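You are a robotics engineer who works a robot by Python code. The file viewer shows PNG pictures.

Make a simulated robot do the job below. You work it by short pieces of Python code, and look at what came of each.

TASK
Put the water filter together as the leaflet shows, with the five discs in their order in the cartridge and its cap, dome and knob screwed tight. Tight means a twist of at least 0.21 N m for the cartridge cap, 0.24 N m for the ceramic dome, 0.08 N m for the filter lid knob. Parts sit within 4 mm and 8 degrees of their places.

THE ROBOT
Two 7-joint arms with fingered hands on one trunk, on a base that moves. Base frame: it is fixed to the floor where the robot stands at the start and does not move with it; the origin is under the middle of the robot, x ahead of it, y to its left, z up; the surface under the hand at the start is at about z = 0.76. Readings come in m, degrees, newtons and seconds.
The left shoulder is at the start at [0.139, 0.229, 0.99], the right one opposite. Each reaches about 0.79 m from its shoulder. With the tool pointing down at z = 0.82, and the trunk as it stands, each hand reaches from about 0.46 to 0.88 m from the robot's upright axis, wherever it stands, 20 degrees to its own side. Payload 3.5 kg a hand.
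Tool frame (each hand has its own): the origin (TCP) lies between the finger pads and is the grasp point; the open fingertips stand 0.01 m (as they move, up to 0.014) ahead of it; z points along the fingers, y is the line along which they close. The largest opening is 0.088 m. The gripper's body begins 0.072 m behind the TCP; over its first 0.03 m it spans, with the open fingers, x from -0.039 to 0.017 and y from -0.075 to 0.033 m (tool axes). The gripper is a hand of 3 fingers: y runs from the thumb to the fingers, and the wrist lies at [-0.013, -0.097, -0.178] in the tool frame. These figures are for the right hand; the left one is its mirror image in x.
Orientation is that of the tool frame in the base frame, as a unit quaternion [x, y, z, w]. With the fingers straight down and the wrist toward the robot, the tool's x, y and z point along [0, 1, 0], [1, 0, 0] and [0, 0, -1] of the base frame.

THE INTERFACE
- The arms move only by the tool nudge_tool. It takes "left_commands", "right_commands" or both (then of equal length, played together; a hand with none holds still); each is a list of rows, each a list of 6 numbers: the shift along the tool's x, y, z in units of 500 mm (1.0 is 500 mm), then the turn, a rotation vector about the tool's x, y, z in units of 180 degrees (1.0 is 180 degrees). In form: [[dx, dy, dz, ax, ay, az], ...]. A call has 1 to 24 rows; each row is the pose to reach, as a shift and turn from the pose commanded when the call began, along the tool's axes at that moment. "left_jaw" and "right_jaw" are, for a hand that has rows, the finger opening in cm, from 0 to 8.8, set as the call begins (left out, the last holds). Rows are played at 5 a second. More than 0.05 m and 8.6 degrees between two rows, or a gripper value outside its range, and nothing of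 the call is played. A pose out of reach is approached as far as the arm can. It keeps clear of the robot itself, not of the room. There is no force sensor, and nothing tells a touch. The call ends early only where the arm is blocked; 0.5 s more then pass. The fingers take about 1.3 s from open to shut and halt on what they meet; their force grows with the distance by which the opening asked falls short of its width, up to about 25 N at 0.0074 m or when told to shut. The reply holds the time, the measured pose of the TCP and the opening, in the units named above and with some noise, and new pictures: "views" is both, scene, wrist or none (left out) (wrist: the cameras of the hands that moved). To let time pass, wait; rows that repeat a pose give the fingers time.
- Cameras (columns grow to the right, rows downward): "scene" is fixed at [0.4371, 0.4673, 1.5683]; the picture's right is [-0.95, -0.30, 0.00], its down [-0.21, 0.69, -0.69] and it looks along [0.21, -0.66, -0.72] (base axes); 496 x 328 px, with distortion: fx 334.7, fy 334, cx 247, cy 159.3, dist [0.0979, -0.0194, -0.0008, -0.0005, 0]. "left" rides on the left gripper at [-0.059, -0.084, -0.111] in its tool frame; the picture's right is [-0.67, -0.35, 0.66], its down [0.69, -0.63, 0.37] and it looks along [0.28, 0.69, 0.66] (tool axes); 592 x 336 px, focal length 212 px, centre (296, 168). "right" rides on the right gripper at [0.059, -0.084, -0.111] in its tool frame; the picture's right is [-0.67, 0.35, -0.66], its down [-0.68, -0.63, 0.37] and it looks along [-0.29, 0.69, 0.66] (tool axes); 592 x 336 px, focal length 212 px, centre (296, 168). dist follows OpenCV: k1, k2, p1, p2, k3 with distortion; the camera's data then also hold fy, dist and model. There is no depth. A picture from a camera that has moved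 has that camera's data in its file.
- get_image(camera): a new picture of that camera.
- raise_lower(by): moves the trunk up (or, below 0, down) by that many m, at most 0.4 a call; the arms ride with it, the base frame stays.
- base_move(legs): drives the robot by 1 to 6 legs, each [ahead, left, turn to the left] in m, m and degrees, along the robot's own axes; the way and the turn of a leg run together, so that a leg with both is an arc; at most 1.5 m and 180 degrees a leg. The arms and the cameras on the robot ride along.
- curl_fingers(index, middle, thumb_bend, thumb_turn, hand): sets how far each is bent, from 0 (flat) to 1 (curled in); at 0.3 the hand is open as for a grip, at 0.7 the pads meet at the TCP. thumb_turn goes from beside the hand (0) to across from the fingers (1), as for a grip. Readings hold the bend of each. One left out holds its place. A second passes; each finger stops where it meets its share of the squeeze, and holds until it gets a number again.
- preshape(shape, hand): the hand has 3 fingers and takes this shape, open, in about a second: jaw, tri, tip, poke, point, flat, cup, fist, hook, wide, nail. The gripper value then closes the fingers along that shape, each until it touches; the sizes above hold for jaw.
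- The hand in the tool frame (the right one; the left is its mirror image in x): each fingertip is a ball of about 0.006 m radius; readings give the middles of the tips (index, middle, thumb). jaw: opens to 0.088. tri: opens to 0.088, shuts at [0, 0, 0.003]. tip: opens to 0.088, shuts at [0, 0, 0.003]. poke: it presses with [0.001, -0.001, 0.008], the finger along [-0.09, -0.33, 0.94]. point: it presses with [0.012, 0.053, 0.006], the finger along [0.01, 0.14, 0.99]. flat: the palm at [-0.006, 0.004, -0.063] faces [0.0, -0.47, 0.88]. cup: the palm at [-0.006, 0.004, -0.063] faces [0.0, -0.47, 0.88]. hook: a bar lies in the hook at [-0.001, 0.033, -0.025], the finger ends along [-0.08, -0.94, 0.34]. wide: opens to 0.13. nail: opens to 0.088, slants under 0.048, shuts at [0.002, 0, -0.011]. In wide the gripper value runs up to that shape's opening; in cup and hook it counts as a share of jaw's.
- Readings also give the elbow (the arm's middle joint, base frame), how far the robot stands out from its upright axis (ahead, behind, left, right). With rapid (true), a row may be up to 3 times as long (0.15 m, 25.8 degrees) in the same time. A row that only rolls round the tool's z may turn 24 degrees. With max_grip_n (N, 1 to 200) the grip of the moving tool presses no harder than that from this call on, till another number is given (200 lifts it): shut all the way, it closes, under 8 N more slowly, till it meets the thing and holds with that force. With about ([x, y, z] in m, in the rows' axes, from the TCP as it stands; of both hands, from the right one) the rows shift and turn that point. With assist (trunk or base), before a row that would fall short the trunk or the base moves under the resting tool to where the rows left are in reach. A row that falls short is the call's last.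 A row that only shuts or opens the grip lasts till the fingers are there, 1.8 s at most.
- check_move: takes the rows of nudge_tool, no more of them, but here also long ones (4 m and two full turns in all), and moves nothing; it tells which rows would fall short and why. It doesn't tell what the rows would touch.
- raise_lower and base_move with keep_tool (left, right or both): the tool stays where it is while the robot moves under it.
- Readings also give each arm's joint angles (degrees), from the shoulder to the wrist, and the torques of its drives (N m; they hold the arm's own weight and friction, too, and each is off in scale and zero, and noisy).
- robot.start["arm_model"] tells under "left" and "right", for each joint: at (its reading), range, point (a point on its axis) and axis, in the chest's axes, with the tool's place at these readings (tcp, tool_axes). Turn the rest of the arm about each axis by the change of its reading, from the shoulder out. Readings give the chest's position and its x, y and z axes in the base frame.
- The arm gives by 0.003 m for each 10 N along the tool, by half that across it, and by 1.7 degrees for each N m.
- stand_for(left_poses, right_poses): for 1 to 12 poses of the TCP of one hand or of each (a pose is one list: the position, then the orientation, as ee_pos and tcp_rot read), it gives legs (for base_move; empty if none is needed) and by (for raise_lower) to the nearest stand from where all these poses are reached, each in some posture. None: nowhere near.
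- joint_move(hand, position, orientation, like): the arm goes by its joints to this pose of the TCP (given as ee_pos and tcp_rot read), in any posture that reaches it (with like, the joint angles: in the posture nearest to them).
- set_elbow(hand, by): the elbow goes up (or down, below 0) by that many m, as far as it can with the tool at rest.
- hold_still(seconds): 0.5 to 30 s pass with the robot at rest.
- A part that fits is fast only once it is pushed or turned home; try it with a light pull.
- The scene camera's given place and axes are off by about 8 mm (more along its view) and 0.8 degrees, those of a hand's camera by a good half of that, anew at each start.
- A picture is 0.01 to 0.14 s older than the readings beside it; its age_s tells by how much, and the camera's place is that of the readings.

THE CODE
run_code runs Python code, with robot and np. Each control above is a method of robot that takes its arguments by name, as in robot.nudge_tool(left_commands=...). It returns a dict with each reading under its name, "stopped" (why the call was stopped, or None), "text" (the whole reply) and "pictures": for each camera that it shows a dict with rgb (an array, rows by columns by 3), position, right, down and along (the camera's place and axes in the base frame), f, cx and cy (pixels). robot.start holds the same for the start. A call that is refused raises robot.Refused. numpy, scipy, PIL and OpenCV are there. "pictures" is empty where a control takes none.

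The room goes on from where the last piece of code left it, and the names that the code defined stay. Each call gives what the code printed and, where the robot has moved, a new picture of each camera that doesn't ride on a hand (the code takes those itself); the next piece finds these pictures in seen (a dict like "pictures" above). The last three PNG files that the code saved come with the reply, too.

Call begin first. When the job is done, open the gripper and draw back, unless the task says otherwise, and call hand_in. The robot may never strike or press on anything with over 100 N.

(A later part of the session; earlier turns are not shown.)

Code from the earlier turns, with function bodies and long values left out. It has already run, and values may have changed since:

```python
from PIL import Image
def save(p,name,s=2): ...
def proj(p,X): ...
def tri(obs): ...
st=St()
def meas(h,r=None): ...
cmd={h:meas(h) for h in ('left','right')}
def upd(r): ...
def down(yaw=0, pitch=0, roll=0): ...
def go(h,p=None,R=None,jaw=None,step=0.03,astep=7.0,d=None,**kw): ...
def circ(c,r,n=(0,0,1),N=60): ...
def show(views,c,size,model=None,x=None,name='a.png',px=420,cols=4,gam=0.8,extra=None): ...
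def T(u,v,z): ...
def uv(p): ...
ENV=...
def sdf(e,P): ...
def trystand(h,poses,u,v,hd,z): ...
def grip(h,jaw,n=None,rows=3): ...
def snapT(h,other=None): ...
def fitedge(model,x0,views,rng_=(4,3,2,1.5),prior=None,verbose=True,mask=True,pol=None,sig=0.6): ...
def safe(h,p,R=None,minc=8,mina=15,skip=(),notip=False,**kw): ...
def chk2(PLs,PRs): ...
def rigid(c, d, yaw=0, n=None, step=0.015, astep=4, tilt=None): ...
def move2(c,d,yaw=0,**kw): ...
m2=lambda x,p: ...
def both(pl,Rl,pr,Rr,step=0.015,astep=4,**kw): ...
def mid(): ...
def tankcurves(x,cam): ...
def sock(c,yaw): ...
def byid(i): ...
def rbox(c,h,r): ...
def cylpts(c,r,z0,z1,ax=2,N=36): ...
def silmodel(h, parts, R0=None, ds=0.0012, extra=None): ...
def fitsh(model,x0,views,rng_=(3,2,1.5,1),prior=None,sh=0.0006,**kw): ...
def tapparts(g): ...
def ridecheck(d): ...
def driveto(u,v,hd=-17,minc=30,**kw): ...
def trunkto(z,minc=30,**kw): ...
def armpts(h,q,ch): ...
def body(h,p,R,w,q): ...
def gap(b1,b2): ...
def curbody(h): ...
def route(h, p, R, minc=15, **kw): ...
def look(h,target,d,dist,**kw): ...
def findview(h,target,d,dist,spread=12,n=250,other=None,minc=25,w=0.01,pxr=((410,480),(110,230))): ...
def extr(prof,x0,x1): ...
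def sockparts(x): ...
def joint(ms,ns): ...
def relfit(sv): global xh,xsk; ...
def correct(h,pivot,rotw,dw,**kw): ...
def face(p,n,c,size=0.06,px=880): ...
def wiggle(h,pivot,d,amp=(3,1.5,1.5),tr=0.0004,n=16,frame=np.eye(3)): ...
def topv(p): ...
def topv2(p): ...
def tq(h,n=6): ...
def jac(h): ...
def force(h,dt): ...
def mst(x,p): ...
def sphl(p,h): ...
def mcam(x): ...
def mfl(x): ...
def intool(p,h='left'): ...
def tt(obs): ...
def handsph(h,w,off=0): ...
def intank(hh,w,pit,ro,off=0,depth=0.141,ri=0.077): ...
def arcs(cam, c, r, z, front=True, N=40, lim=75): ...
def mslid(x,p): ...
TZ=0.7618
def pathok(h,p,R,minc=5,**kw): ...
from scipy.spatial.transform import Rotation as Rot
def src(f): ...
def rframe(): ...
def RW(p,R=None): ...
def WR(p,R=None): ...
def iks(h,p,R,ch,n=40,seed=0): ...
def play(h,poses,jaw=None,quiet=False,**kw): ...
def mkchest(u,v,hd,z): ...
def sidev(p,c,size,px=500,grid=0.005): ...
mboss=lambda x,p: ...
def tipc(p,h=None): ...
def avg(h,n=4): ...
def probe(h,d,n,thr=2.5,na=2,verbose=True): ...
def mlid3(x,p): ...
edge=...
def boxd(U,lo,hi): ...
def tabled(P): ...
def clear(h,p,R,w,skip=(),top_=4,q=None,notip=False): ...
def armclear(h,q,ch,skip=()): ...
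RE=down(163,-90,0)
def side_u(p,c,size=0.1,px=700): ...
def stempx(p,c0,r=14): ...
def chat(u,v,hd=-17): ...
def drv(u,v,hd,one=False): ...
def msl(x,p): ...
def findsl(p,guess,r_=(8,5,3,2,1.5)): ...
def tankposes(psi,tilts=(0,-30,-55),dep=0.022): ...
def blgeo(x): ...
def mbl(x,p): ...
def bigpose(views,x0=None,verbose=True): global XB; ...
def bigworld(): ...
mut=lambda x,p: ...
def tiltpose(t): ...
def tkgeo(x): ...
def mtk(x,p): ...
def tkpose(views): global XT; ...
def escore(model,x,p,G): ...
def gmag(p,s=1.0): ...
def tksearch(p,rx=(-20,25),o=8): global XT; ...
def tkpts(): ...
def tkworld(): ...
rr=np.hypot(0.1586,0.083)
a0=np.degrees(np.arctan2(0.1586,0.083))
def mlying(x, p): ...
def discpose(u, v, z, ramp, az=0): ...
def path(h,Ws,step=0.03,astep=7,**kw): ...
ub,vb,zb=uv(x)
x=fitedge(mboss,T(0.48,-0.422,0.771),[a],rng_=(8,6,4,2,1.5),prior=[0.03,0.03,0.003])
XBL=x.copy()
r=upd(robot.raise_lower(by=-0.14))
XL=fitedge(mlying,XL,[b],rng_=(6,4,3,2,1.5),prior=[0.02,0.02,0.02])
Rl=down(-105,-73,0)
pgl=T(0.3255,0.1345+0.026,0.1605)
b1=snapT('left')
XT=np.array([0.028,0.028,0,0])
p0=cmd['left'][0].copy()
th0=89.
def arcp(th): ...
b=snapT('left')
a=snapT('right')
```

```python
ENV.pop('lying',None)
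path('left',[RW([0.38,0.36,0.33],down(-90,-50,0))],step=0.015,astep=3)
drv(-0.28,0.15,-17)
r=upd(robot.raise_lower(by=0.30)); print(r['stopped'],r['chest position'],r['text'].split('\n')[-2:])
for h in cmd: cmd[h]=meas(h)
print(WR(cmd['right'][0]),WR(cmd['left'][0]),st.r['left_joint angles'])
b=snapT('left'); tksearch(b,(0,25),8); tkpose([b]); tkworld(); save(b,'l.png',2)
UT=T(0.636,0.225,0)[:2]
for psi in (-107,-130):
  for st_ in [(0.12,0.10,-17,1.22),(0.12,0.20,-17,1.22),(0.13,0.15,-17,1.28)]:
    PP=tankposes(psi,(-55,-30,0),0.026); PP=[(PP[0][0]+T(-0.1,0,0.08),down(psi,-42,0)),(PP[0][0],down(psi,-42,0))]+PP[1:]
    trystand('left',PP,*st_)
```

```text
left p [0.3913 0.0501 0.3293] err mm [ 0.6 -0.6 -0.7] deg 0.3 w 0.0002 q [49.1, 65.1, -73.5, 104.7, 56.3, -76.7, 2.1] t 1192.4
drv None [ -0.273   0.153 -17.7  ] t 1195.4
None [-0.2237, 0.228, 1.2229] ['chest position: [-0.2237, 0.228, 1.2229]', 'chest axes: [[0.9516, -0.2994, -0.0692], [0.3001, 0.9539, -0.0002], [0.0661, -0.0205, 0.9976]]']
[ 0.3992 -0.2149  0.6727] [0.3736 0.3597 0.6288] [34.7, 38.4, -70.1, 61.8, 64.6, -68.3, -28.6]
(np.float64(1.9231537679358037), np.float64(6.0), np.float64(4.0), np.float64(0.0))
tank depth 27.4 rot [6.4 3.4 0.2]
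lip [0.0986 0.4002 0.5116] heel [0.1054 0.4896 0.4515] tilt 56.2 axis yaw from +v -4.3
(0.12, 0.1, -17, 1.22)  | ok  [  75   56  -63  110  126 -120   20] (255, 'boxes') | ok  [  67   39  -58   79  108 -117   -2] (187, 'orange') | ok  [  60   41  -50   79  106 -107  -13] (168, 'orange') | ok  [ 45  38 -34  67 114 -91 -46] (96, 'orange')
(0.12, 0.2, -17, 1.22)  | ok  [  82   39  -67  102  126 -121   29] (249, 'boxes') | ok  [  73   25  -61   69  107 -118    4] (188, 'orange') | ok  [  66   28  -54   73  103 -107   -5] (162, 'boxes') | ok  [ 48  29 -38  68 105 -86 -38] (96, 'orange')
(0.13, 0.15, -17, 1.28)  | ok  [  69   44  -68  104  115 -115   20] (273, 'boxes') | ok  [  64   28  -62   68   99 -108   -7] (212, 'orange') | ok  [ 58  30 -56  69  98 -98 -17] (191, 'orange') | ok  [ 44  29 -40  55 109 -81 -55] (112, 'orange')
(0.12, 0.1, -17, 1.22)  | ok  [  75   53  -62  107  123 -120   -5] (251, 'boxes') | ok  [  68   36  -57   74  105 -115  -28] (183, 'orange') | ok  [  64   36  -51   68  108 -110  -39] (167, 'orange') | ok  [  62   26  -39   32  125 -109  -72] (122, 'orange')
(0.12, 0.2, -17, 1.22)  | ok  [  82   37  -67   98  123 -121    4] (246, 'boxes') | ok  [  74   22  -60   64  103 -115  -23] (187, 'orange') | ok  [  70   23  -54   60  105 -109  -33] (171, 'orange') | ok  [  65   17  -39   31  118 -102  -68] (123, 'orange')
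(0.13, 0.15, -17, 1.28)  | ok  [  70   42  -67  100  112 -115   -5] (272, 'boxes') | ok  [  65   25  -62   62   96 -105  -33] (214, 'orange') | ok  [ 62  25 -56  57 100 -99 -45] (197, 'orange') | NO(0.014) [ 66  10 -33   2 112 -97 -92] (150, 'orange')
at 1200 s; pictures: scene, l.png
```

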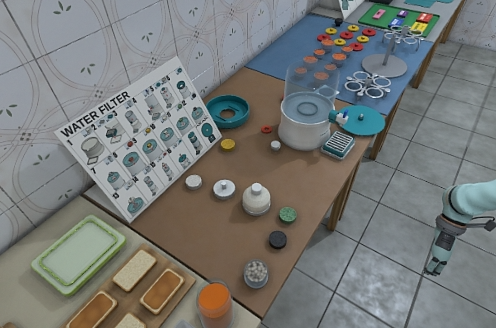

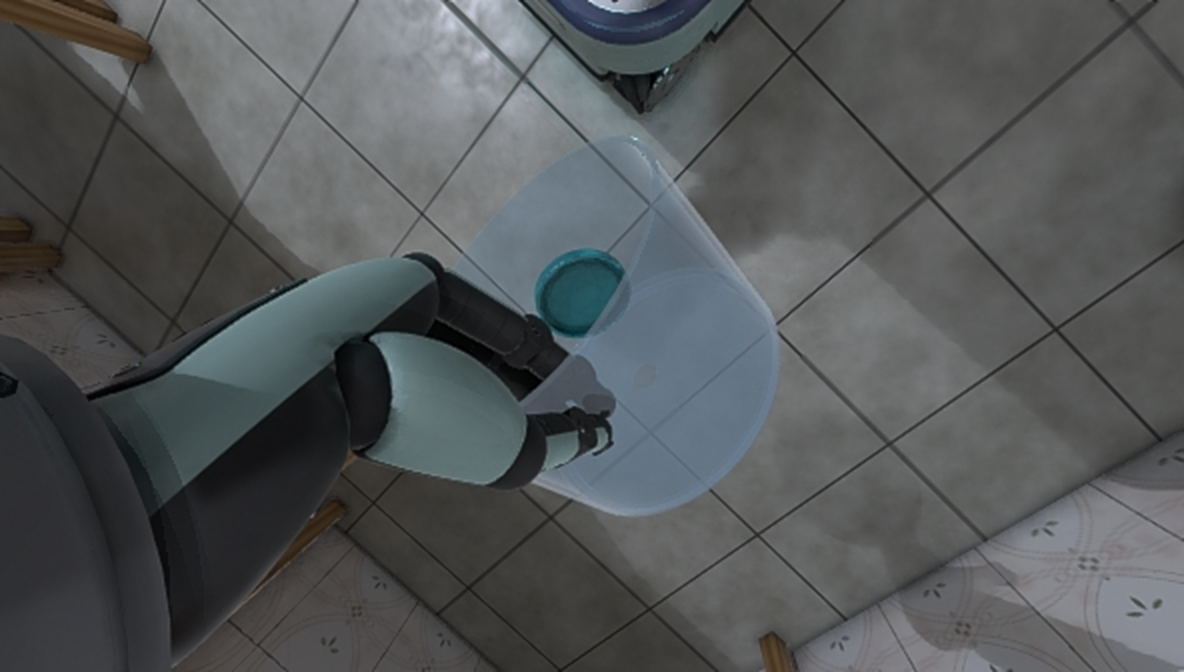

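```python
psi=-107
ok=path('left',[RW([0.45,0.25,0.85],down(-90,-46,0)),RW([0.46,0.11,1.04],down(-90,-42,0))],step=0.025)
path('right',[RW([0.44,-0.22,0.85],down(70,0,0)),RW([0.40,-0.22,1.04],down(60,0,0))])
b=snapT('left'); tksearch(b,(5,30),8); tkpose([b]); tkworld()
Pk=tkpts(); print('jar',min(sdf(ENV['orange'],Pk+T(s_,0,0)).min() for s_ in np.linspace(0,0.40,21)),'dome',min(sdf(ENV['dome'],Pk+T(s_,0,0)).min() for s_ in np.linspace(0,0.40,21)),'low',Pk[:,2].min(),ridecheck(T(0.39,0,0)))
print(WR(st.r['left_elbow']),uv(cmd['left'][0]))
```

```text
left p [0.252  0.19   1.0411] err mm [-3.1 -1.   1.1] deg 0.4 w 0.0002 q [83.7, 37.9, -66.7, 91.8, 126.8, -122.1, 21.6] t 1205.5
right p [ 0.0955 -0.1057  1.0408] err mm [-2.1 -0.6  0.8] deg 0.2 w 0.0399 q [44.0, 82.4, -38.0, 125.5, 110.6, -63.7, 8.4] t 1209.3
(np.float64(2.0707734810110785), np.float64(11.0), np.float64(6.0), np.float64(8.0))
tank depth 25.2 rot [10.1  4.8  5.8]
lip [0.1687 0.1424 0.9291] heel [0.18   0.2274 0.8633] tilt 52.5 axis yaw from +v -7.6
jar 0.05364762673141804 dome 0.08145123353395577 low 0.8624630899811127 [('left', (156, 'orange', 'tip'), (266, 'orange')), ('right', (126, 'lower', 'tip'), (203, 'lower'))]
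[0.3397 0.3193 1.2231] [0.1881 0.2573 1.04  ]
at 1210 s; pictures: scene
```

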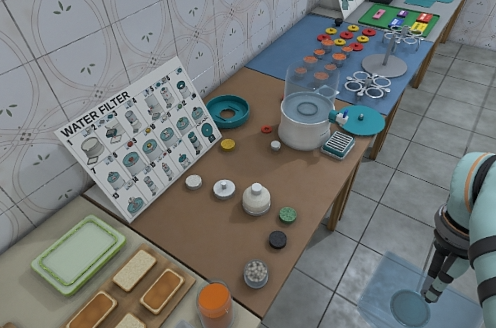

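```python
drv(0.12,0.15,-17)
print(uv(cmd['left'][0]))
path('left',[(T(0.645,0.30,0.975),down(-107,-40,0)),(T(0.645,0.315,0.952),down(-107,-35,0))],step=0.015,astep=3)
path('left',[(T(0.645,0.315,0.950),down(-107,-12,0))],step=0.01,astep=3)
b=snapT('left'); XT[0]=0.026; tksearch(b,(5,40),8); tkpose([b]); lip,heel,n=tkworld(); a=snapT('right')
Pk=tkpts(); print('low',uv(Pk[np.argmin(Pk[:,2])]),st.r['left_fingertips'])
show([b,a],cmd['left'][0]+[0,-0.03,-0.08],0.26,px=800,extra=mtk(XT,b))
```

```text
drv None [  0.126   0.148 -17.4  ] t 1212.9
[0.5798 0.252  1.04  ]
left p [0.7086 0.1145 0.9522] err mm [-0.3  1.8  0.2] deg 0.2 w 0.0002 q [68.5, 38.0, -57.3, 76.6, 109.6, -110.6, -5.6] t 1215.2
left p [0.708  0.114  0.9518] err mm [-0.9  1.3  1.8] deg 0.4 w 0.0002 q [58.1, 42.7, -43.7, 78.4, 114.9, -98.3, -22.0] t 1217.0
(np.float64(2.469555289666437), np.float64(18.5), np.float64(2.0), np.float64(6.0))
tank depth 27.4 rot [19.6  2.8  6.8]
lip [0.6238 0.1693 0.889 ] heel [0.6315 0.2253 0.797 ] tilt 31.5 axis yaw from +v -7.8
low [0.6326 0.2336 0.7934] [[-0.0076, 0.0027, 0.0032], [0.0096, 0.0047, 0.0022], [0.0008, -0.0052, 0.0019]]
at 1218 s; pictures: scene, a.png
```

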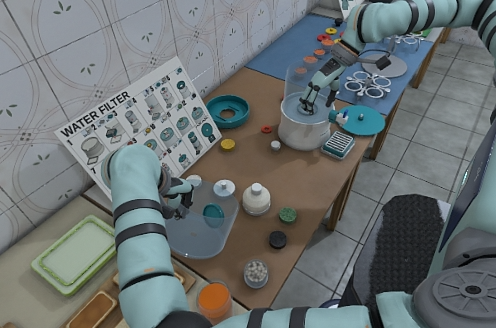

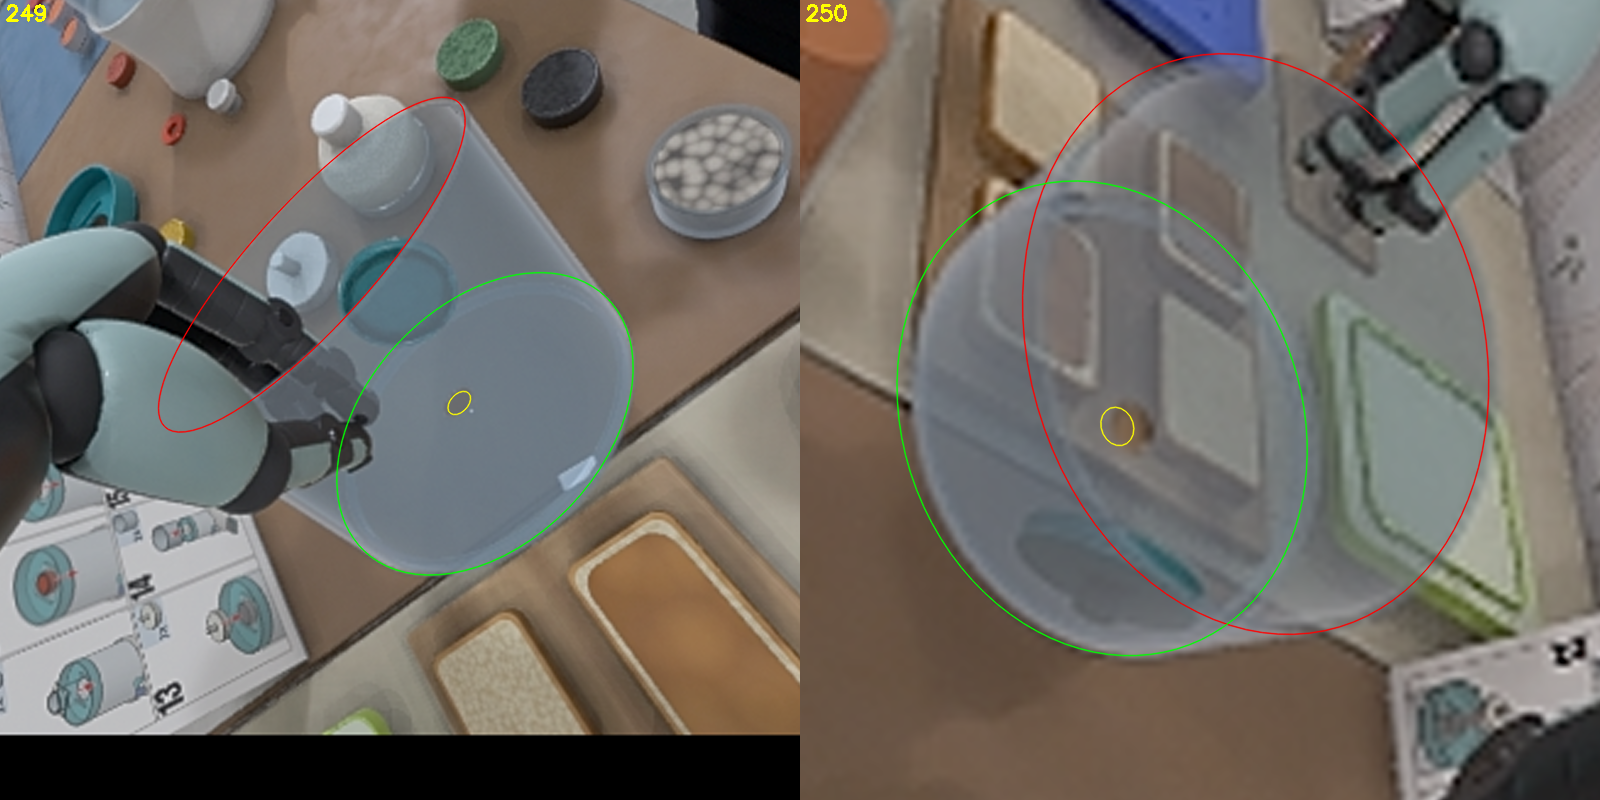

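```python
low=Pk[np.argmin(Pk[:,2])]; d_=T(0.640,0.170,TZ+0.001)-low
ENV['dome']=('cyl',[0.593,-0.0915],0.042,0.7615,0.815); ENV['domek']=('cyl',[0.593,-0.0915],0.016,0.7615,0.838)
print(d_,sdf(ENV['dome'],Pk+d_).min(),sdf(ENV['domek'],Pk+d_).min())
go('left',d=d_*[1,1,0],step=0.012); go('left',d=d_*[0,0,1],step=0.006)
piv=low+d_; p0,R0=cmd['left']; ax=np.cross(-n,[0,0,1.]); tot=np.degrees(np.arcsin(np.linalg.norm(ax))); ax/=np.linalg.norm(ax); print(tot)
P=[]
for f_ in np.linspace(0,1,14)[1:]:
    Q=Rot.from_rotvec(ax*np.radians(tot*f_)).as_matrix(); P.append((piv+Q@(p0-piv)-[0,0,0.001*f_],down(-107,-12*(1-f_),0)))
print(P[-1][0],uv(P[-1][0]))
play('left',P)
grip('left',3.5,rows=5)
go('left',d=[0,0,0.07],step=0.015)
b=snapT('left'); a=snapT('right')
xu=fitedge(mut,np.r_[T(0.648,0.243,0)[:2],0.8775,0.108],[b,a],rng_=(10,7,5,3,2,1.5),prior=[0.02,0.02,0.002,0.001]); print(uv(np.r_[xu[:2],0]))
show([b,a],np.r_[xu[:2],0.82],0.22,mut,xu,px=800)
```

```text
[-0.0115 -0.063  -0.0306] 0.015022228408666446 0.024060132946026314
left p [0.6979 0.0513 0.9504] err mm [0.5 1.6 0.4] deg 0.3 w 0.0002 q [62.4, 34.9, -46.5, 74.4, 110.9, -96.1, -18.4] t 1219.7
left p [0.6969 0.0506 0.9208] err mm [-0.5  0.9  1.4] deg 0.3 w 0.0002 q [60.0, 32.9, -46.8, 71.9, 107.6, -93.2, -22.0] t 1221.1
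31.520128891226385
[0.7267 0.113  0.8523] [0.6619 0.3205 0.8523]
left p [0.7281 0.115  0.8536] err mm [1.4 2.  1.3] deg 0.2 w 0.0002 q [50.0, 33.7, -36.9, 58.3, 113.6, -88.3, -48.8] t 1224.7
left p [0.7254 0.1148 0.8532] err mm [-1.3  1.8  0.9] deg 0.3 w 0.0349 q [49.9, 33.7, -36.9, 58.3, 113.5, -88.2, -48.8] t 1227.1
   tips [[-0.0063, 0.0226, 0.0033], [0.0072, 0.0235, 0.0026], [0.0001, -0.024, 0.0017]] bend [0.54, 0.54, 0.55, 1.0]
left p [0.7272 0.1144 0.9228] err mm [0.5 1.4 0.5] deg 0.4 w 0.0349 q [53.1, 39.3, -36.7, 68.0, 118.5, -93.5, -37.9] t 1228.6
fit [0.6962 0.0419 0.8815 0.1105] [(70, 0.28), (123, 0.34)]
[0.6535 0.2436 0.    ]
at 1230 s; pictures: scene, a.png
```

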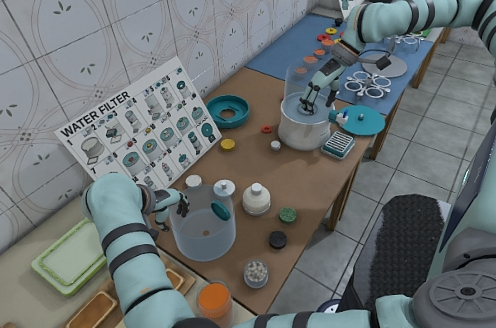

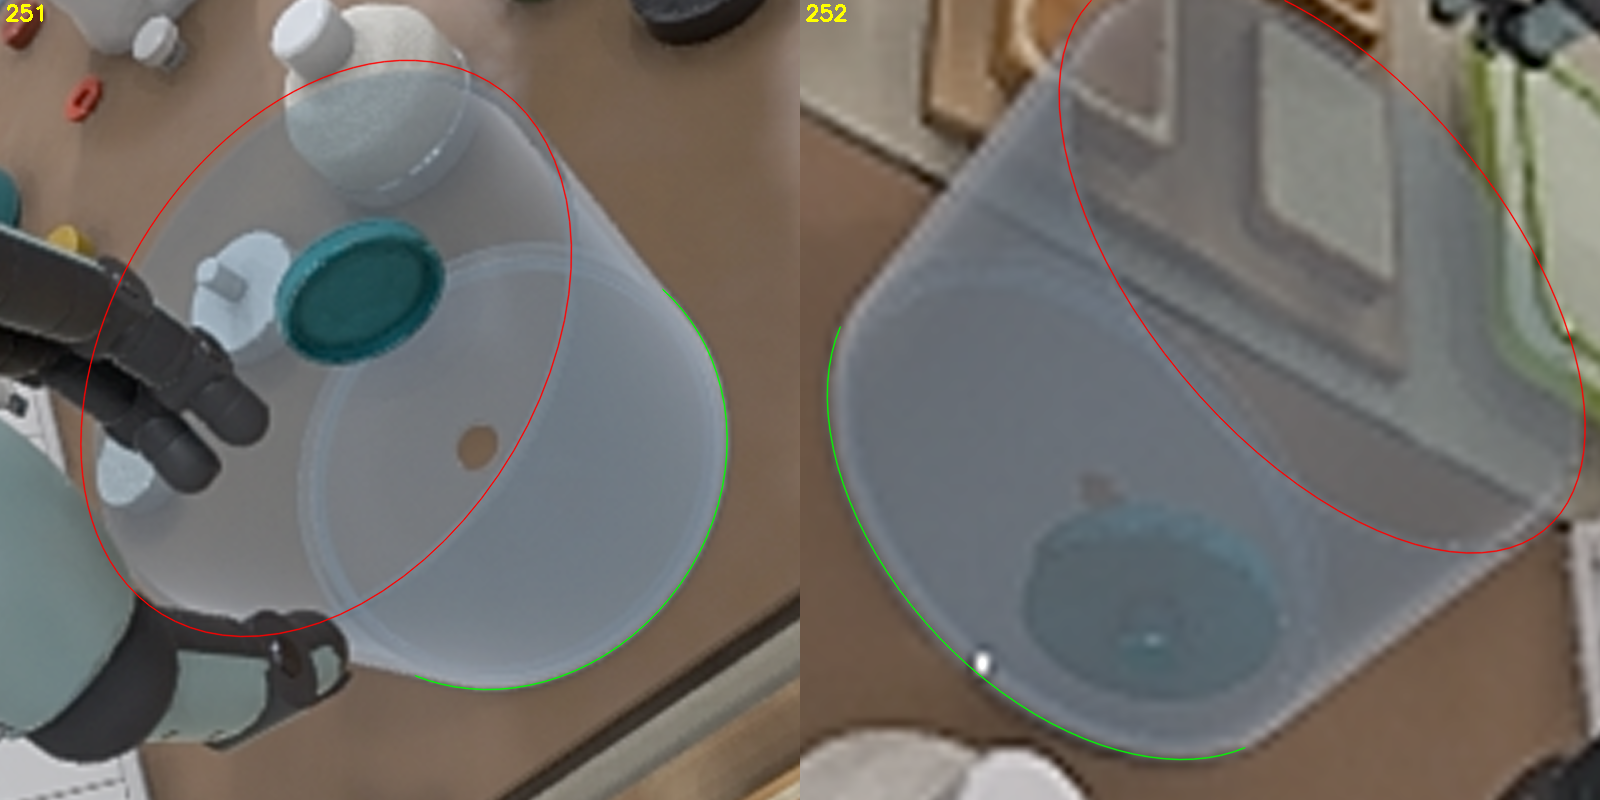

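```python
xu=fitedge(mut,np.r_[T(0.652,0.243,0)[:2],0.8775,0.108],[b],rng_=(4,3,2,1.5),prior=[0.02,0.02,0.0003,0.0003]); UT=xu[:2].copy(); print(uv(np.r_[UT,0]))
ENV['upper']=('tube',UT.copy(),0.079,0.7615,0.879)
def medge(x,p):
    n=np.array([np.cos(x[3]*10)*np.cos(x[4]*10),np.sin(x[3]*10)*np.cos(x[4]*10),np.sin(x[4]*10)])
    return [circ(x[:3],0.0322,n),circ(x[:3]-0.009*n,0.0322,n)]
c0=tri([(b,*proj(b,np.r_[UT,0.82])[0])]) if False else None
best=[]
G=gmag(b,1.0); G2=gmag(a,1.0)
for az in np.arange(40,110,4.):
    for r_ in (0.052,0.056,0.060):
        c=np.r_[UT-r_*np.array([np.cos(np.radians(az)),np.sin(np.radians(az))]),0.804]; x=np.r_[c,np.radians(az)/10,0]
        best.append((escore(medge,x,b,G)+escore(medge,x,a,G2),tuple(x)))
xe=fitedge(medge,max(best)[1],[b,a],rng_=(4,3,2,1.5),prior=[0.01]*5,pol=[-1,0.5,0.5]); print(uv(xe[:3]),np.degrees(xe[3:]*10),np.linalg.norm(xe[:2]-UT))
show([b,a],xe[:3],0.12,medge,xe,px=700)
```

```text
fit [0.6959 0.0415 0.8774 0.1079] [(92, 0.24)]
[0.6533 0.2432 0.    ]
fit [ 0.6748 -0.0105  0.804   0.1159 -0.0058] [(108, 0.21), (18, 0.14)]
[0.6484 0.1872 0.804 ] [66.398  -3.3347] 0.05613927825694868
at 1230 s; pictures: a.png
```

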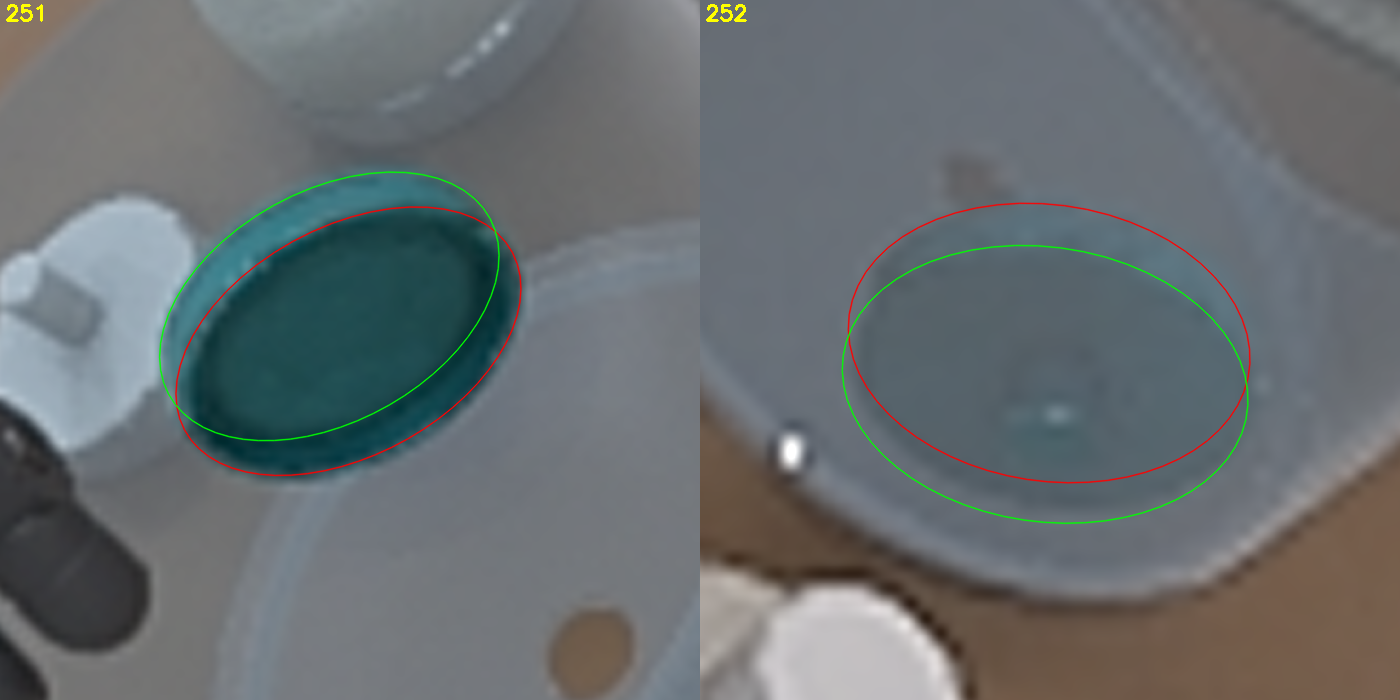

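```python
az=np.degrees(xe[3]*10); Dn=np.array([np.cos(np.radians(az)),np.sin(np.radians(az)),0]); Rk2=down(az-180,0,0)
pt=np.r_[UT,0]-Dn*0.0865; lat=(xe[:2]-UT)@np.array([-Dn[1],Dn[0]]); print(lat)
grip('left',2.0)
route('left',pt+[0,0,0.90],Rk2)
print(clear('left',pt+[0,0,0.832],Rk2,0.02,notip=True))
go('left',pt+[0,0,0.850],step=0.012)
b=snapT('left'); im0=show([b],xe[:3]+[0,0,0.03],0.1,medge,xe,px=600,name=None,extra=tipc(b))
go('left',pt+[0,0,0.831],step=0.004)
b=snapT('left'); im1=show([b],xe[:3]+[0,0,0.03],0.1,medge,xe,px=600,name=None,extra=tipc(b))
go('left',d=Dn*0.006,step=0.002)
grip('left',5.0,rows=5)
b=snapT('left'); im2=show([b],np.r_[UT,0.79],0.16,px=600,name=None)
Image.fromarray(np.hstack([im0,im1,im2])).save('a.png')
```

```text
-0.0015663266119768954
left p [0.7277 0.1145 0.923 ] err mm [1.  1.5 0.7] deg 0.3 w 0.0171 q [53.2, 39.3, -36.7, 67.8, 118.6, -93.6, -38.0] t 1231.1
   tips [[-0.007, 0.0159, 0.0047], [0.0069, 0.0157, 0.0031], [-0.0007, -0.0156, 0.0029]] bend [0.61, 0.61, 0.63, 1.0]
left p [ 0.6605 -0.0373  0.9017] err mm [-0.7  0.4  1.7] deg 0.2 w 0.017 q [59.4, 20.8, -43.8, 62.1, 108.2, -86.7, -34.5] t 1232.9
[(5, 'upper', 'thumb'), (28, 'dome', 'finger'), (39, 'domek', 'finger'), (74, 'table', 'finger')]
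left p [ 0.6609 -0.0363  0.8517] err mm [-0.3  1.4  1.7] deg 0.2 w 0.0201 q [57.0, 16.9, -43.6, 54.0, 105.1, -82.6, -43.2] t 1234.4
left p [ 0.6622 -0.0372  0.8337] err mm [1.  0.5 2.7] deg 0.2 w 0.0172 q [56.5, 14.9, -43.3, 49.7, 104.1, -80.9, -47.2] t 1236.3
left p [ 0.6629 -0.0311  0.8326] err mm [-0.7  1.1  1.6] deg 0.2 w 0.0208 q [56.1, 15.6, -43.1, 50.2, 104.4, -81.3, -47.4] t 1237.8
left p [ 0.6634 -0.0314  0.833 ] err mm [-0.2  0.8  2. ] deg 0.2 w 0.0477 q [56.2, 15.6, -43.0, 50.0, 104.4, -81.4, -47.4] t 1239.5
   tips [[-0.0066, 0.0316, 0.0018], [0.0069, 0.0315, 0.0032], [-0.0001, -0.0306, 0.0025]] bend [0.47, 0.48, 0.5, 1.0]
at 1240 s; pictures: scene, a.png
```

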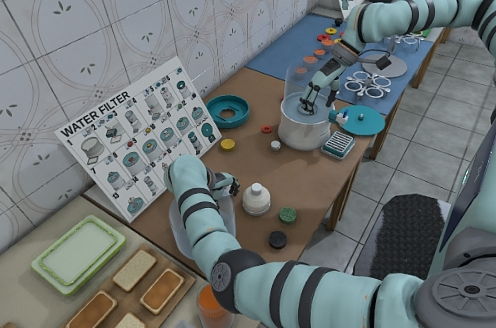

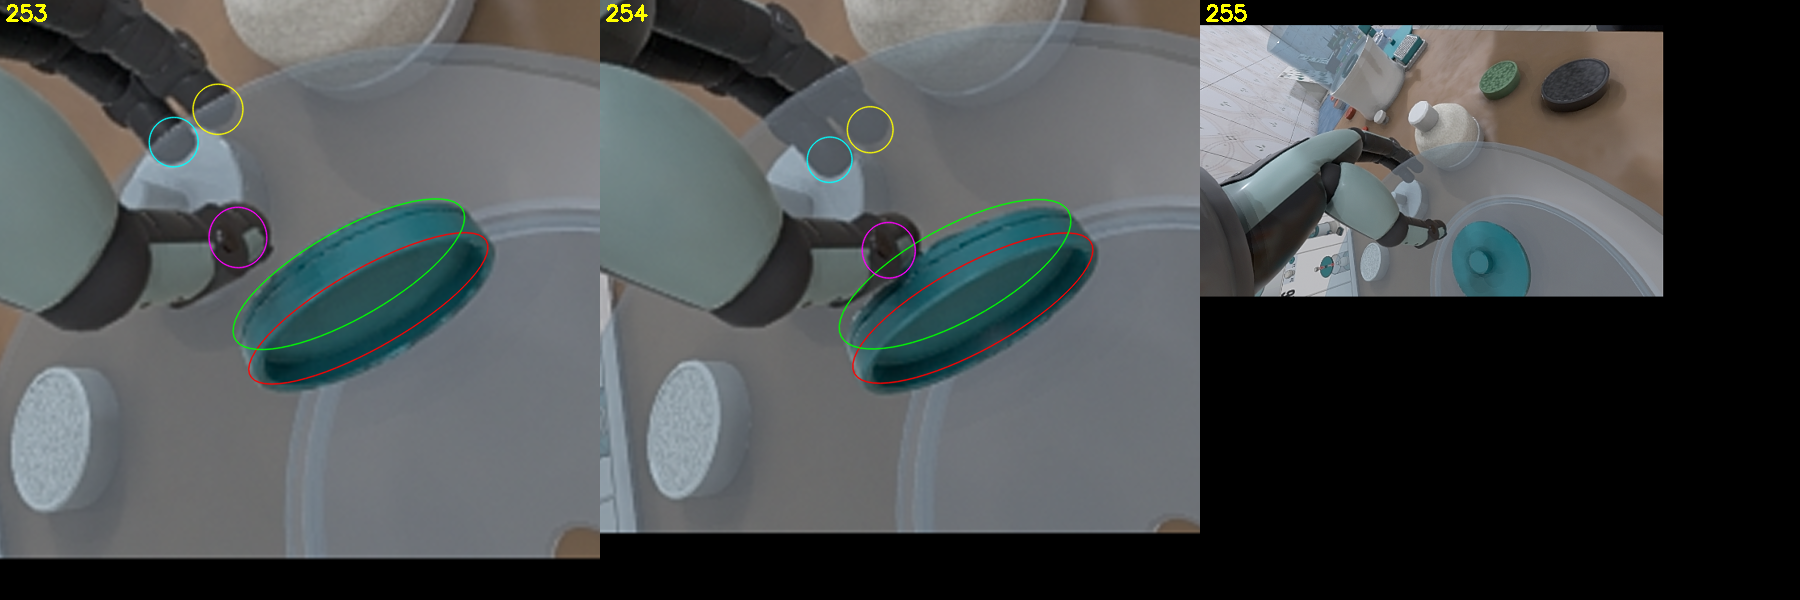

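```python
go('left',d=[0,0,0.07],step=0.015)
safe('left',np.r_[UT,0.91]+T(0,0.0,0),down(-100,0,0))
b=snapT('left'); a=snapT('right')
msl2=lambda x,p:[circ(x[:3],0.0322),circ(x[:3]+[0,0,0.010],0.0075,N=30)]
g=np.r_[UT-0.024*Dn[:2],0.781]
xs=fitedge(msl2,g,[b],rng_=(10,7,5,3,2,1.5),prior=[0.03,0.03,0.004],pol=[-1,0.5,0.5]); xs=fitedge(msl2,xs,[b],prior=[0.03,0.03,0.004])
xu=fitedge(mut,xu,[b],rng_=(4,3,2,1.5),prior=[0.02,0.02,0.0003,0.0003]); print(uv(xs),uv(np.r_[xu[:2],0]))
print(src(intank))
show([b,a],xs,0.12,msl2,xs,px=700)
```

```text
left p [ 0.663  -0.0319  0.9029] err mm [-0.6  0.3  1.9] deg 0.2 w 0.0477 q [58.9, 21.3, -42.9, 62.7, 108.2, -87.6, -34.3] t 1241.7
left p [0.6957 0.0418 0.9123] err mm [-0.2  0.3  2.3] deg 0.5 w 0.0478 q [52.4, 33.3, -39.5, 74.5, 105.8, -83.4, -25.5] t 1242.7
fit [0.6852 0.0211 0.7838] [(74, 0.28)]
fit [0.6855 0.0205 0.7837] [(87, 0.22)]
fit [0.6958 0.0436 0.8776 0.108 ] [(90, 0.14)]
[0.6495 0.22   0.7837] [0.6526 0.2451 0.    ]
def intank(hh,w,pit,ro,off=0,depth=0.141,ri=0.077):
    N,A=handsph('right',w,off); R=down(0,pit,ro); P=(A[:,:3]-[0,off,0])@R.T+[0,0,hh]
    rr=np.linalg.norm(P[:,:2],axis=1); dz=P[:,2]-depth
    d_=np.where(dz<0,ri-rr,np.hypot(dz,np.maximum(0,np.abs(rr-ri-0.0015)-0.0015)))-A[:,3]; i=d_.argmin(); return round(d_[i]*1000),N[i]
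at 1244 s; pictures: scene, a.png
```

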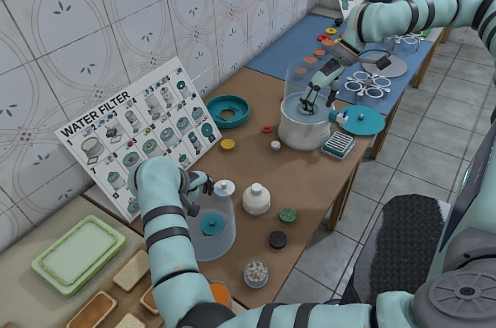

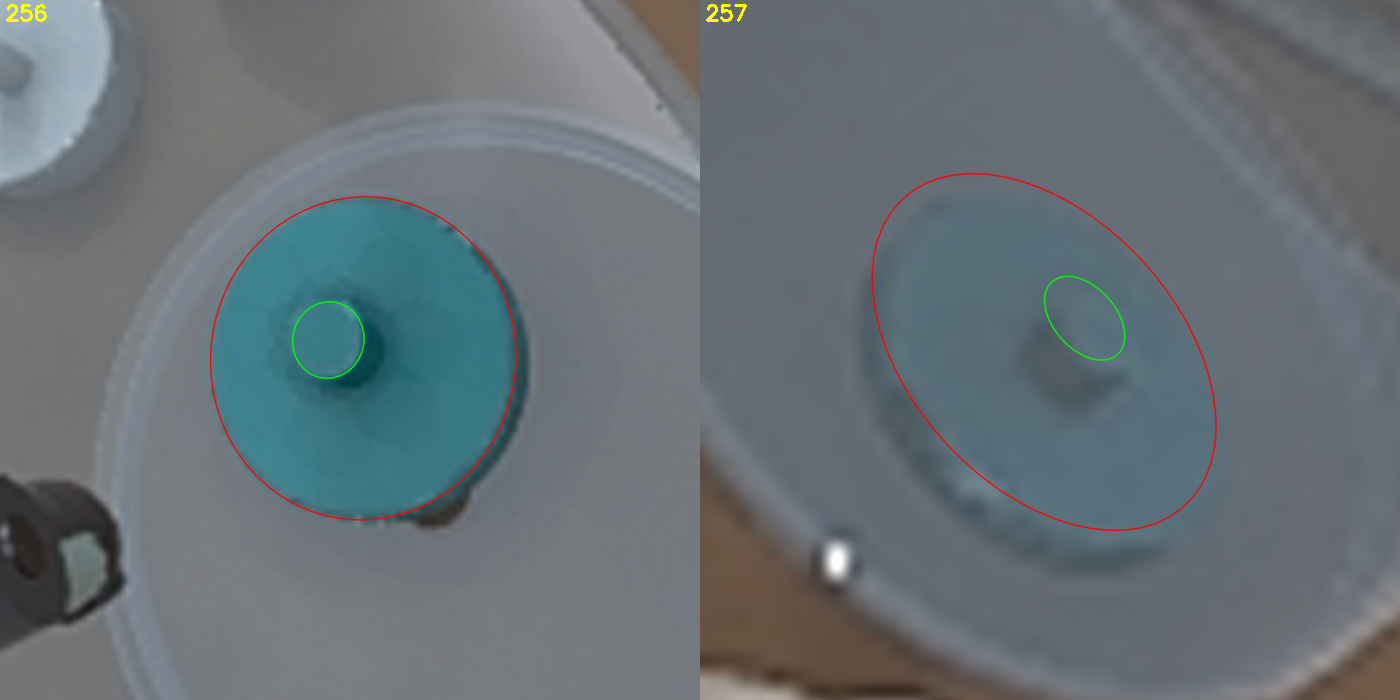

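```python
ENV['upper']=('tube',xu[:2].copy(),0.0785,0.7615,0.8775); UT=xu[:2].copy()
for nm,c_ in (('here',xs[:2]),('centred',UT+(xs[:2]-UT)*0.3)):
  res=[]
  for yaw in range(-150,11,10):
    for pit in (-8,-4,0):
        R_=down(yaw,pit,0); res.append((clear('left',np.r_[c_,0.782],R_,0.074,top_=1,skip=('table',))[0],yaw,pit))
  print(nm,sorted(res,reverse=True)[:6],[r_ for r_ in sorted(res,reverse=True) if r_[2]==0][:4])
```

```text
here [((14, 'upper', 'finger'), -10, -8), ((11, 'upper', 'thumb'), 0, -8), ((10, 'upper', 'flange'), -20, -4), ((10, 'upper', 'finger'), -20, -8), ((9, 'upper', 'thumb'), 10, -8), ((8, 'upper', 'flange'), -10, -4)] [((6, 'upper', 'finger'), -40, 0), ((4, 'upper', 'flange'), -30, 0), ((3, 'upper', 'finger'), -50, 0), ((2, 'upper', 'flange'), -20, 0)]
centred [((17, 'upper', 'flange'), 10, -8), ((17, 'upper', 'flange'), 0, -8), ((17, 'upper', 'finger'), -10, -8), ((15, 'upper', 'finger'), -20, -8), ((14, 'upper', 'finger'), -30, -8), ((13, 'upper', 'flange'), -40, -4)] [((7, 'upper', 'flange'), -80, 0), ((7, 'upper', 'flange'), -90, 0), ((7, 'upper', 'flange'), -100, 0), ((7, 'upper', 'flange'), -110, 0)]
at 1244 s; pictures: none, as the robot has not moved
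```

```python
Rq=down(-100,0,0); print(clear('left',np.r_[xs[:2],0.7925],Rq,0.028,skip=('table',)),clear('left',np.r_[UT,0.7925]+0.008*Rq[:,1],Rq,0.028,skip=('table',)))
grip('left',2.8)
P,R=meas('left'); go('left',d=np.r_[xs[:2],0.83]-P,step=0.02)
b=snapT('left'); xs=fitedge(msl2,xs,[b],rng_=(5,3,2,1.5),prior=[0.03,0.03,0.004]); P,R=meas('left'); o=R.T@(xs-P); print('lid in tool',o)
go('left',d=R@np.array([o[0],o[1],o[2]-0.0125]),step=0.01)
grip('left',0.8,rows=5)
tg=UT+0.008*Rq[:2,1]; go('left',d=np.r_[tg-xs[:2],0.0005],step=0.005)
grip('left',2.8,rows=4)
go('left',d=[0,0,0.03],step=0.015); grip('left',7.6,rows=5)
b=snapT('left'); xs=fitedge(msl2,np.r_[tg,xs[2]],[b],rng_=(6,4,3,2,1.5),prior=[0.03,0.03,0.004]); P,R=meas('left'); o=R.T@(xs-P); print('lid in tool',o)
show([b],xs,0.12,msl2,xs,px=800,extra=tipc(b))
```

```text
[(7, 'upper', 'finger'), (51, 'orange', 'cam'), (63, 'dome', 'finger'), (88, 'domek', 'finger')] [(16, 'upper', 'flange'), (43, 'orange', 'cam'), (80, 'dome', 'finger'), (105, 'domek', 'finger')]
left p [0.696  0.0416 0.9121] err mm [0.1 0.1 2.1] deg 0.4 w 0.0264 q [52.4, 33.2, -39.5, 74.3, 105.9, -83.6, -25.6] t 1245.3
   tips [[-0.007, 0.0197, 0.0026], [0.0069, 0.0196, 0.0028], [0.0003, -0.0195, 0.0023]] bend [0.58, 0.58, 0.59, 1.0]
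left p [0.686  0.0221 0.8291] err mm [0.7 1.7 1.2] deg 0.4 w 0.0265 q [48.9, 24.7, -40.8, 62.7, 98.8, -75.5, -36.9] t 1246.7
fit [0.6865 0.0183 0.7804] [(76, 0.18)]
lid in tool [0.0009 0.0038 0.0489]
left p [0.6858 0.0169 0.7932] err mm [0.1 0.7 1.7] deg 0.2 w 0.0265 q [48.7, 20.3, -40.3, 53.6, 97.6, -72.1, -44.6] t 1248.4
left p [0.6855 0.0165 0.7928] err mm [-0.2  0.3  1.3] deg 0.2 w 0.0114 q [48.7, 20.2, -40.4, 53.6, 97.4, -72.0, -44.6] t 1250.5
   tips [[-0.0078, 0.0102, 0.0034], [0.0069, 0.0109, 0.0028], [-0.0002, -0.0111, 0.0019]] bend [0.67, 0.66, 0.65, 1.0]
left p [0.6944 0.0335 0.7939] err mm [ 0.8 -0.2  1.9] deg 0.2 w 0.0112 q [48.1, 21.9, -39.3, 53.6, 99.0, -73.3, -46.1] t 1251.6
left p [0.6943 0.0332 0.7939] err mm [ 0.7 -0.5  1.9] deg 0.2 w 0.0284 q [48.1, 21.9, -39.3, 53.6, 99.0, -73.3, -46.1] t 1253.6
   tips [[-0.0081, 0.0197, 0.0029], [0.0073, 0.0196, 0.0039], [0.0, -0.0197, 0.0018]] bend [0.58, 0.58, 0.57, 1.0]
left p [0.6944 0.0346 0.8229] err mm [0.8 0.9 0.9] deg 0.3 w 0.0284 q [48.5, 24.9, -39.6, 60.6, 99.6, -76.0, -39.6] t 1254.4
left p [0.6945 0.0346 0.8225] err mm [0.9 0.9 0.5] deg 0.2 w 0.0752 q [48.5, 24.9, -39.5, 60.4, 99.7, -76.0, -39.7] t 1256.1
   tips [[-0.0064, 0.0444, 0.0018], [0.0072, 0.0442, 0.003], [0.0008, -0.0455, 0.0026]] bend [0.36, 0.36, 0.36, 0.98]
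fit [0.6905 0.0379 0.7857] [(67, 0.44)]
lid in tool [-0.0045 -0.0027  0.0368]
at 1257 s; pictures: scene, a.png
```

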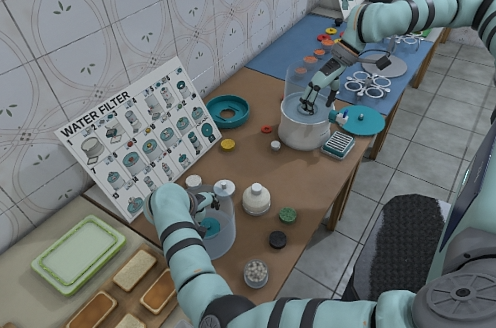

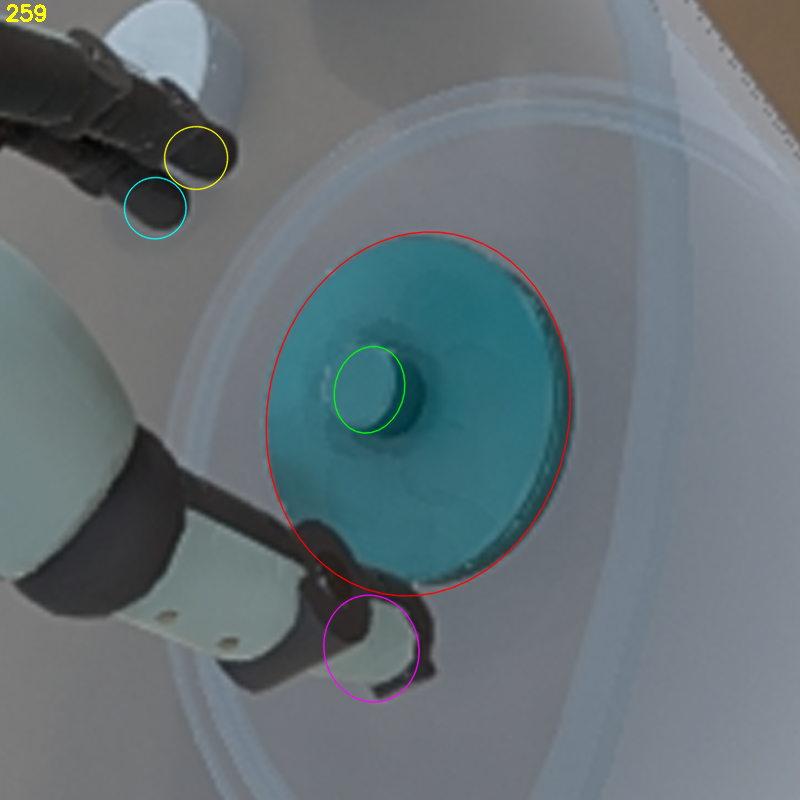

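```python
def msl3(x,p):
    cam=p['position']; return [arcs(cam,x[:2],0.0322,x[2],front=False,lim=85),arcs(cam,x[:2],0.0322,x[2]-0.009,front=True,lim=65),circ(x[:3]+[0,0,0.010],0.0075,N=30)]
xs=fitedge(msl3,np.r_[tg,0.7805],[b],rng_=(4,3,2,1.5),prior=[0.03,0.03,0.002]); P,R=meas('left'); o=R.T@(xs-P); print('lid in tool',o)
im0=show([b],xs,0.1,msl3,xs,px=600,extra=tipc(b),name=None)
go('left',d=R@np.array([o[0],o[1],o[2]-0.004]),step=0.01)
probe('left',[0,0,-0.0015],6,thr=1.6)
b=snapT('left'); im1=show([b],xs,0.1,msl3,xs,px=600,extra=tipc(b),name=None); a=snapT('right'); im2=show([a],xs,0.12,msl3,xs,px=600,name=None)
Image.fromarray(np.hstack([im0,im1,im2])).save('a.png')
```

```text
fit [0.6933 0.0319 0.7792] [(104, 0.14)]
lid in tool [-0.0007  0.0027  0.0433]
left p [0.6914 0.0327 0.7848] err mm [-1.   1.6  2.1] deg 0.4 w 0.0752 q [48.0, 20.6, -38.9, 51.2, 98.5, -72.4, -48.1] t 1257.8
  p [0.6929 0.0324 0.7819] lag -1.8 F [ 0.  -0.1  0.1] w 0.0752
  p [0.6924 0.0327 0.7799] lag -2.3 F [-0.3 -0.   0. ] w 0.0752
  p [0.6929 0.0326 0.7796] lag -1.1 F [ 0.4 -0.3 -1.9] w 0.0752
  p [0.6925 0.0311 0.7802] lag 1.0 F [ 1.4  0.2 -7.3] w 0.0753
  p [0.691  0.031  0.7792] lag 1.5 F [ 0.6  0.5 -8.7] w 0.0748
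  p [0.6932 0.0314 0.7801] lag 3.9 F [  0.9   0.5 -11.9] w 0.0751
at 1269 s; pictures: scene, a.png
```

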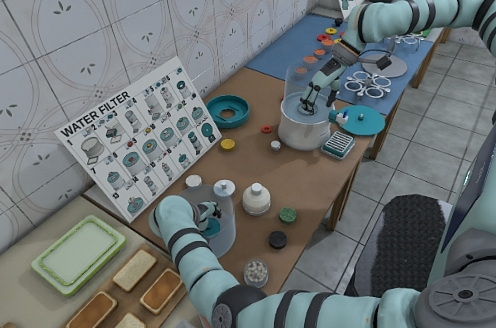

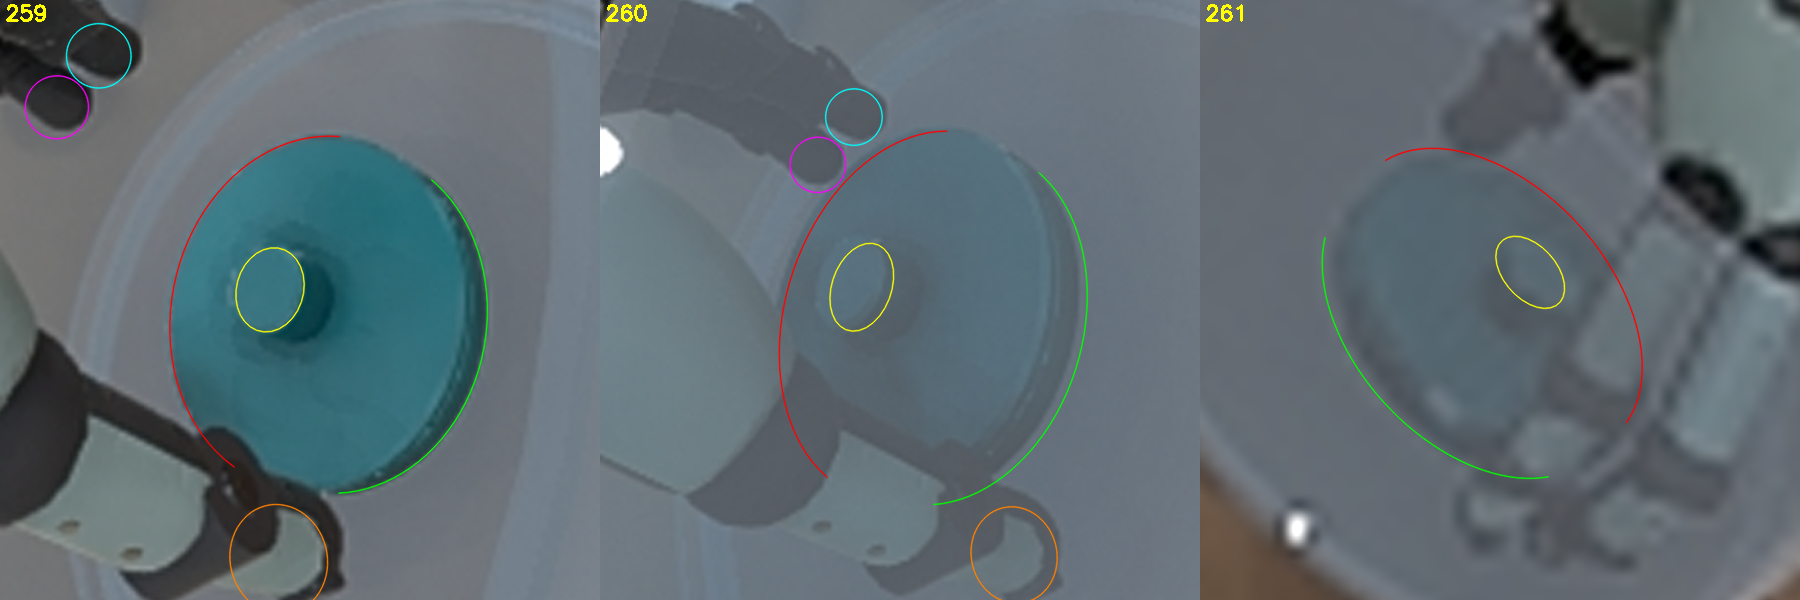

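```python
def probe(h,d,n,thr=2.0,na=2,verbose=True):
    d=np.array(d,float); u=d/np.linalg.norm(d); p0,t0,_=avg(h,na+1); e0=(cmd[h][0]-p0)@u
    for i in range(n):
        go(h,d=d,quiet=True); p,t,w=avg(h,na); e=((cmd[h][0]-p)@u-e0)*1000; F=force(h,t-t0)
        if verbose: print('  p',p.round(4),'lag %.1f'%e,'F',F.round(1),'w %.4f'%w)
        if F@u>thr: return True
    return False
go('left',d=[0,0,0.0052],step=0.003)
grip('left',5.8,rows=5)
go('left',d=[0,0,0.012],step=0.004)
def msl4(x,p,h='left'):
    # small lid in the tool frame of h: top centre x[:3], tilts x[3:5]
    P,R=p['T'][h]; Q=R@Rot.from_rotvec([x[3]*10,x[4]*10,0]).as_matrix()@np.diag([1,-1,-1.]); c=P+R@x[:3]; cam=Q.T@(p['position']-c)
    return [c+L@Q.T for L in (arcs(cam,[0,0],0.0322,0,front=False,lim=85),arcs(cam,[0,0],0.0322,-0.009,front=True,lim=65),circ([0,0,0.010],0.0075,N=30))]
XSL=np.array([0,0,0.0,0,0]); ims=[]
for i in range(3):
    b=snapT('left'); XSL=fitedge(msl4,XSL,[b],rng_=(4,3,2,1.5),prior=[0.005]*5,verbose=False)
    print((XSL[:3]*1000).round(1),np.degrees(XSL[3:]*10).round(1),st.r['left_grip_width'],st.r['left_fingertips'])
    ims.append(show([b],cmd['left'][0],0.09,msl4,XSL,px=600,name=None,extra=tipc(b)))
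    if i<2: upd(robot.hold_still(seconds=8))
Image.fromarray(np.hstack(ims)).save('a.png')
```

```text
left p [0.6913 0.031  0.7817] err mm [-1.1 -0.1  2.8] deg 0.5 w 0.0789 q [47.9, 20.1, -38.6, 50.4, 98.4, -72.0, -49.1] t 1270.1
left p [0.6923 0.0298 0.7812] err mm [-0.1 -1.3  2.3] deg 0.3 w 0.0586 q [48.0, 20.1, -38.8, 50.3, 98.2, -72.0, -49.0] t 1271.8
   tips [[-0.0074, 0.0357, 0.0033], [0.0071, 0.0368, 0.0025], [0.0004, -0.0356, 0.0021]] bend [0.43, 0.42, 0.44, 0.99]
left p [0.6928 0.0321 0.793 ] err mm [0.4 1.  2.1] deg 0.2 w 0.0575 q [47.9, 21.5, -39.0, 53.7, 98.3, -73.3, -45.9] t 1272.8
[ 1.   2.2 -0.5] [ 0.8 -1.5] 0.0575 [[-0.0078, 0.0357, 0.0037], [0.0071, 0.0368, 0.0025], [0.0004, -0.0364, 0.0023]]
[ 0.9  2.1 -0.5] [ 0.9 -1.3] 0.0575 [[-0.0078, 0.0357, 0.0037], [0.0071, 0.0368, 0.0025], [0.0004, -0.0364, 0.0023]]
[ 0.9  2.1 -0.5] [ 0.8 -1.4] 0.0575 [[-0.0078, 0.0357, 0.0037], [0.0071, 0.0368, 0.0025], [0.0004, -0.0364, 0.0023]]
at 1290 s; pictures: scene, a.png
```

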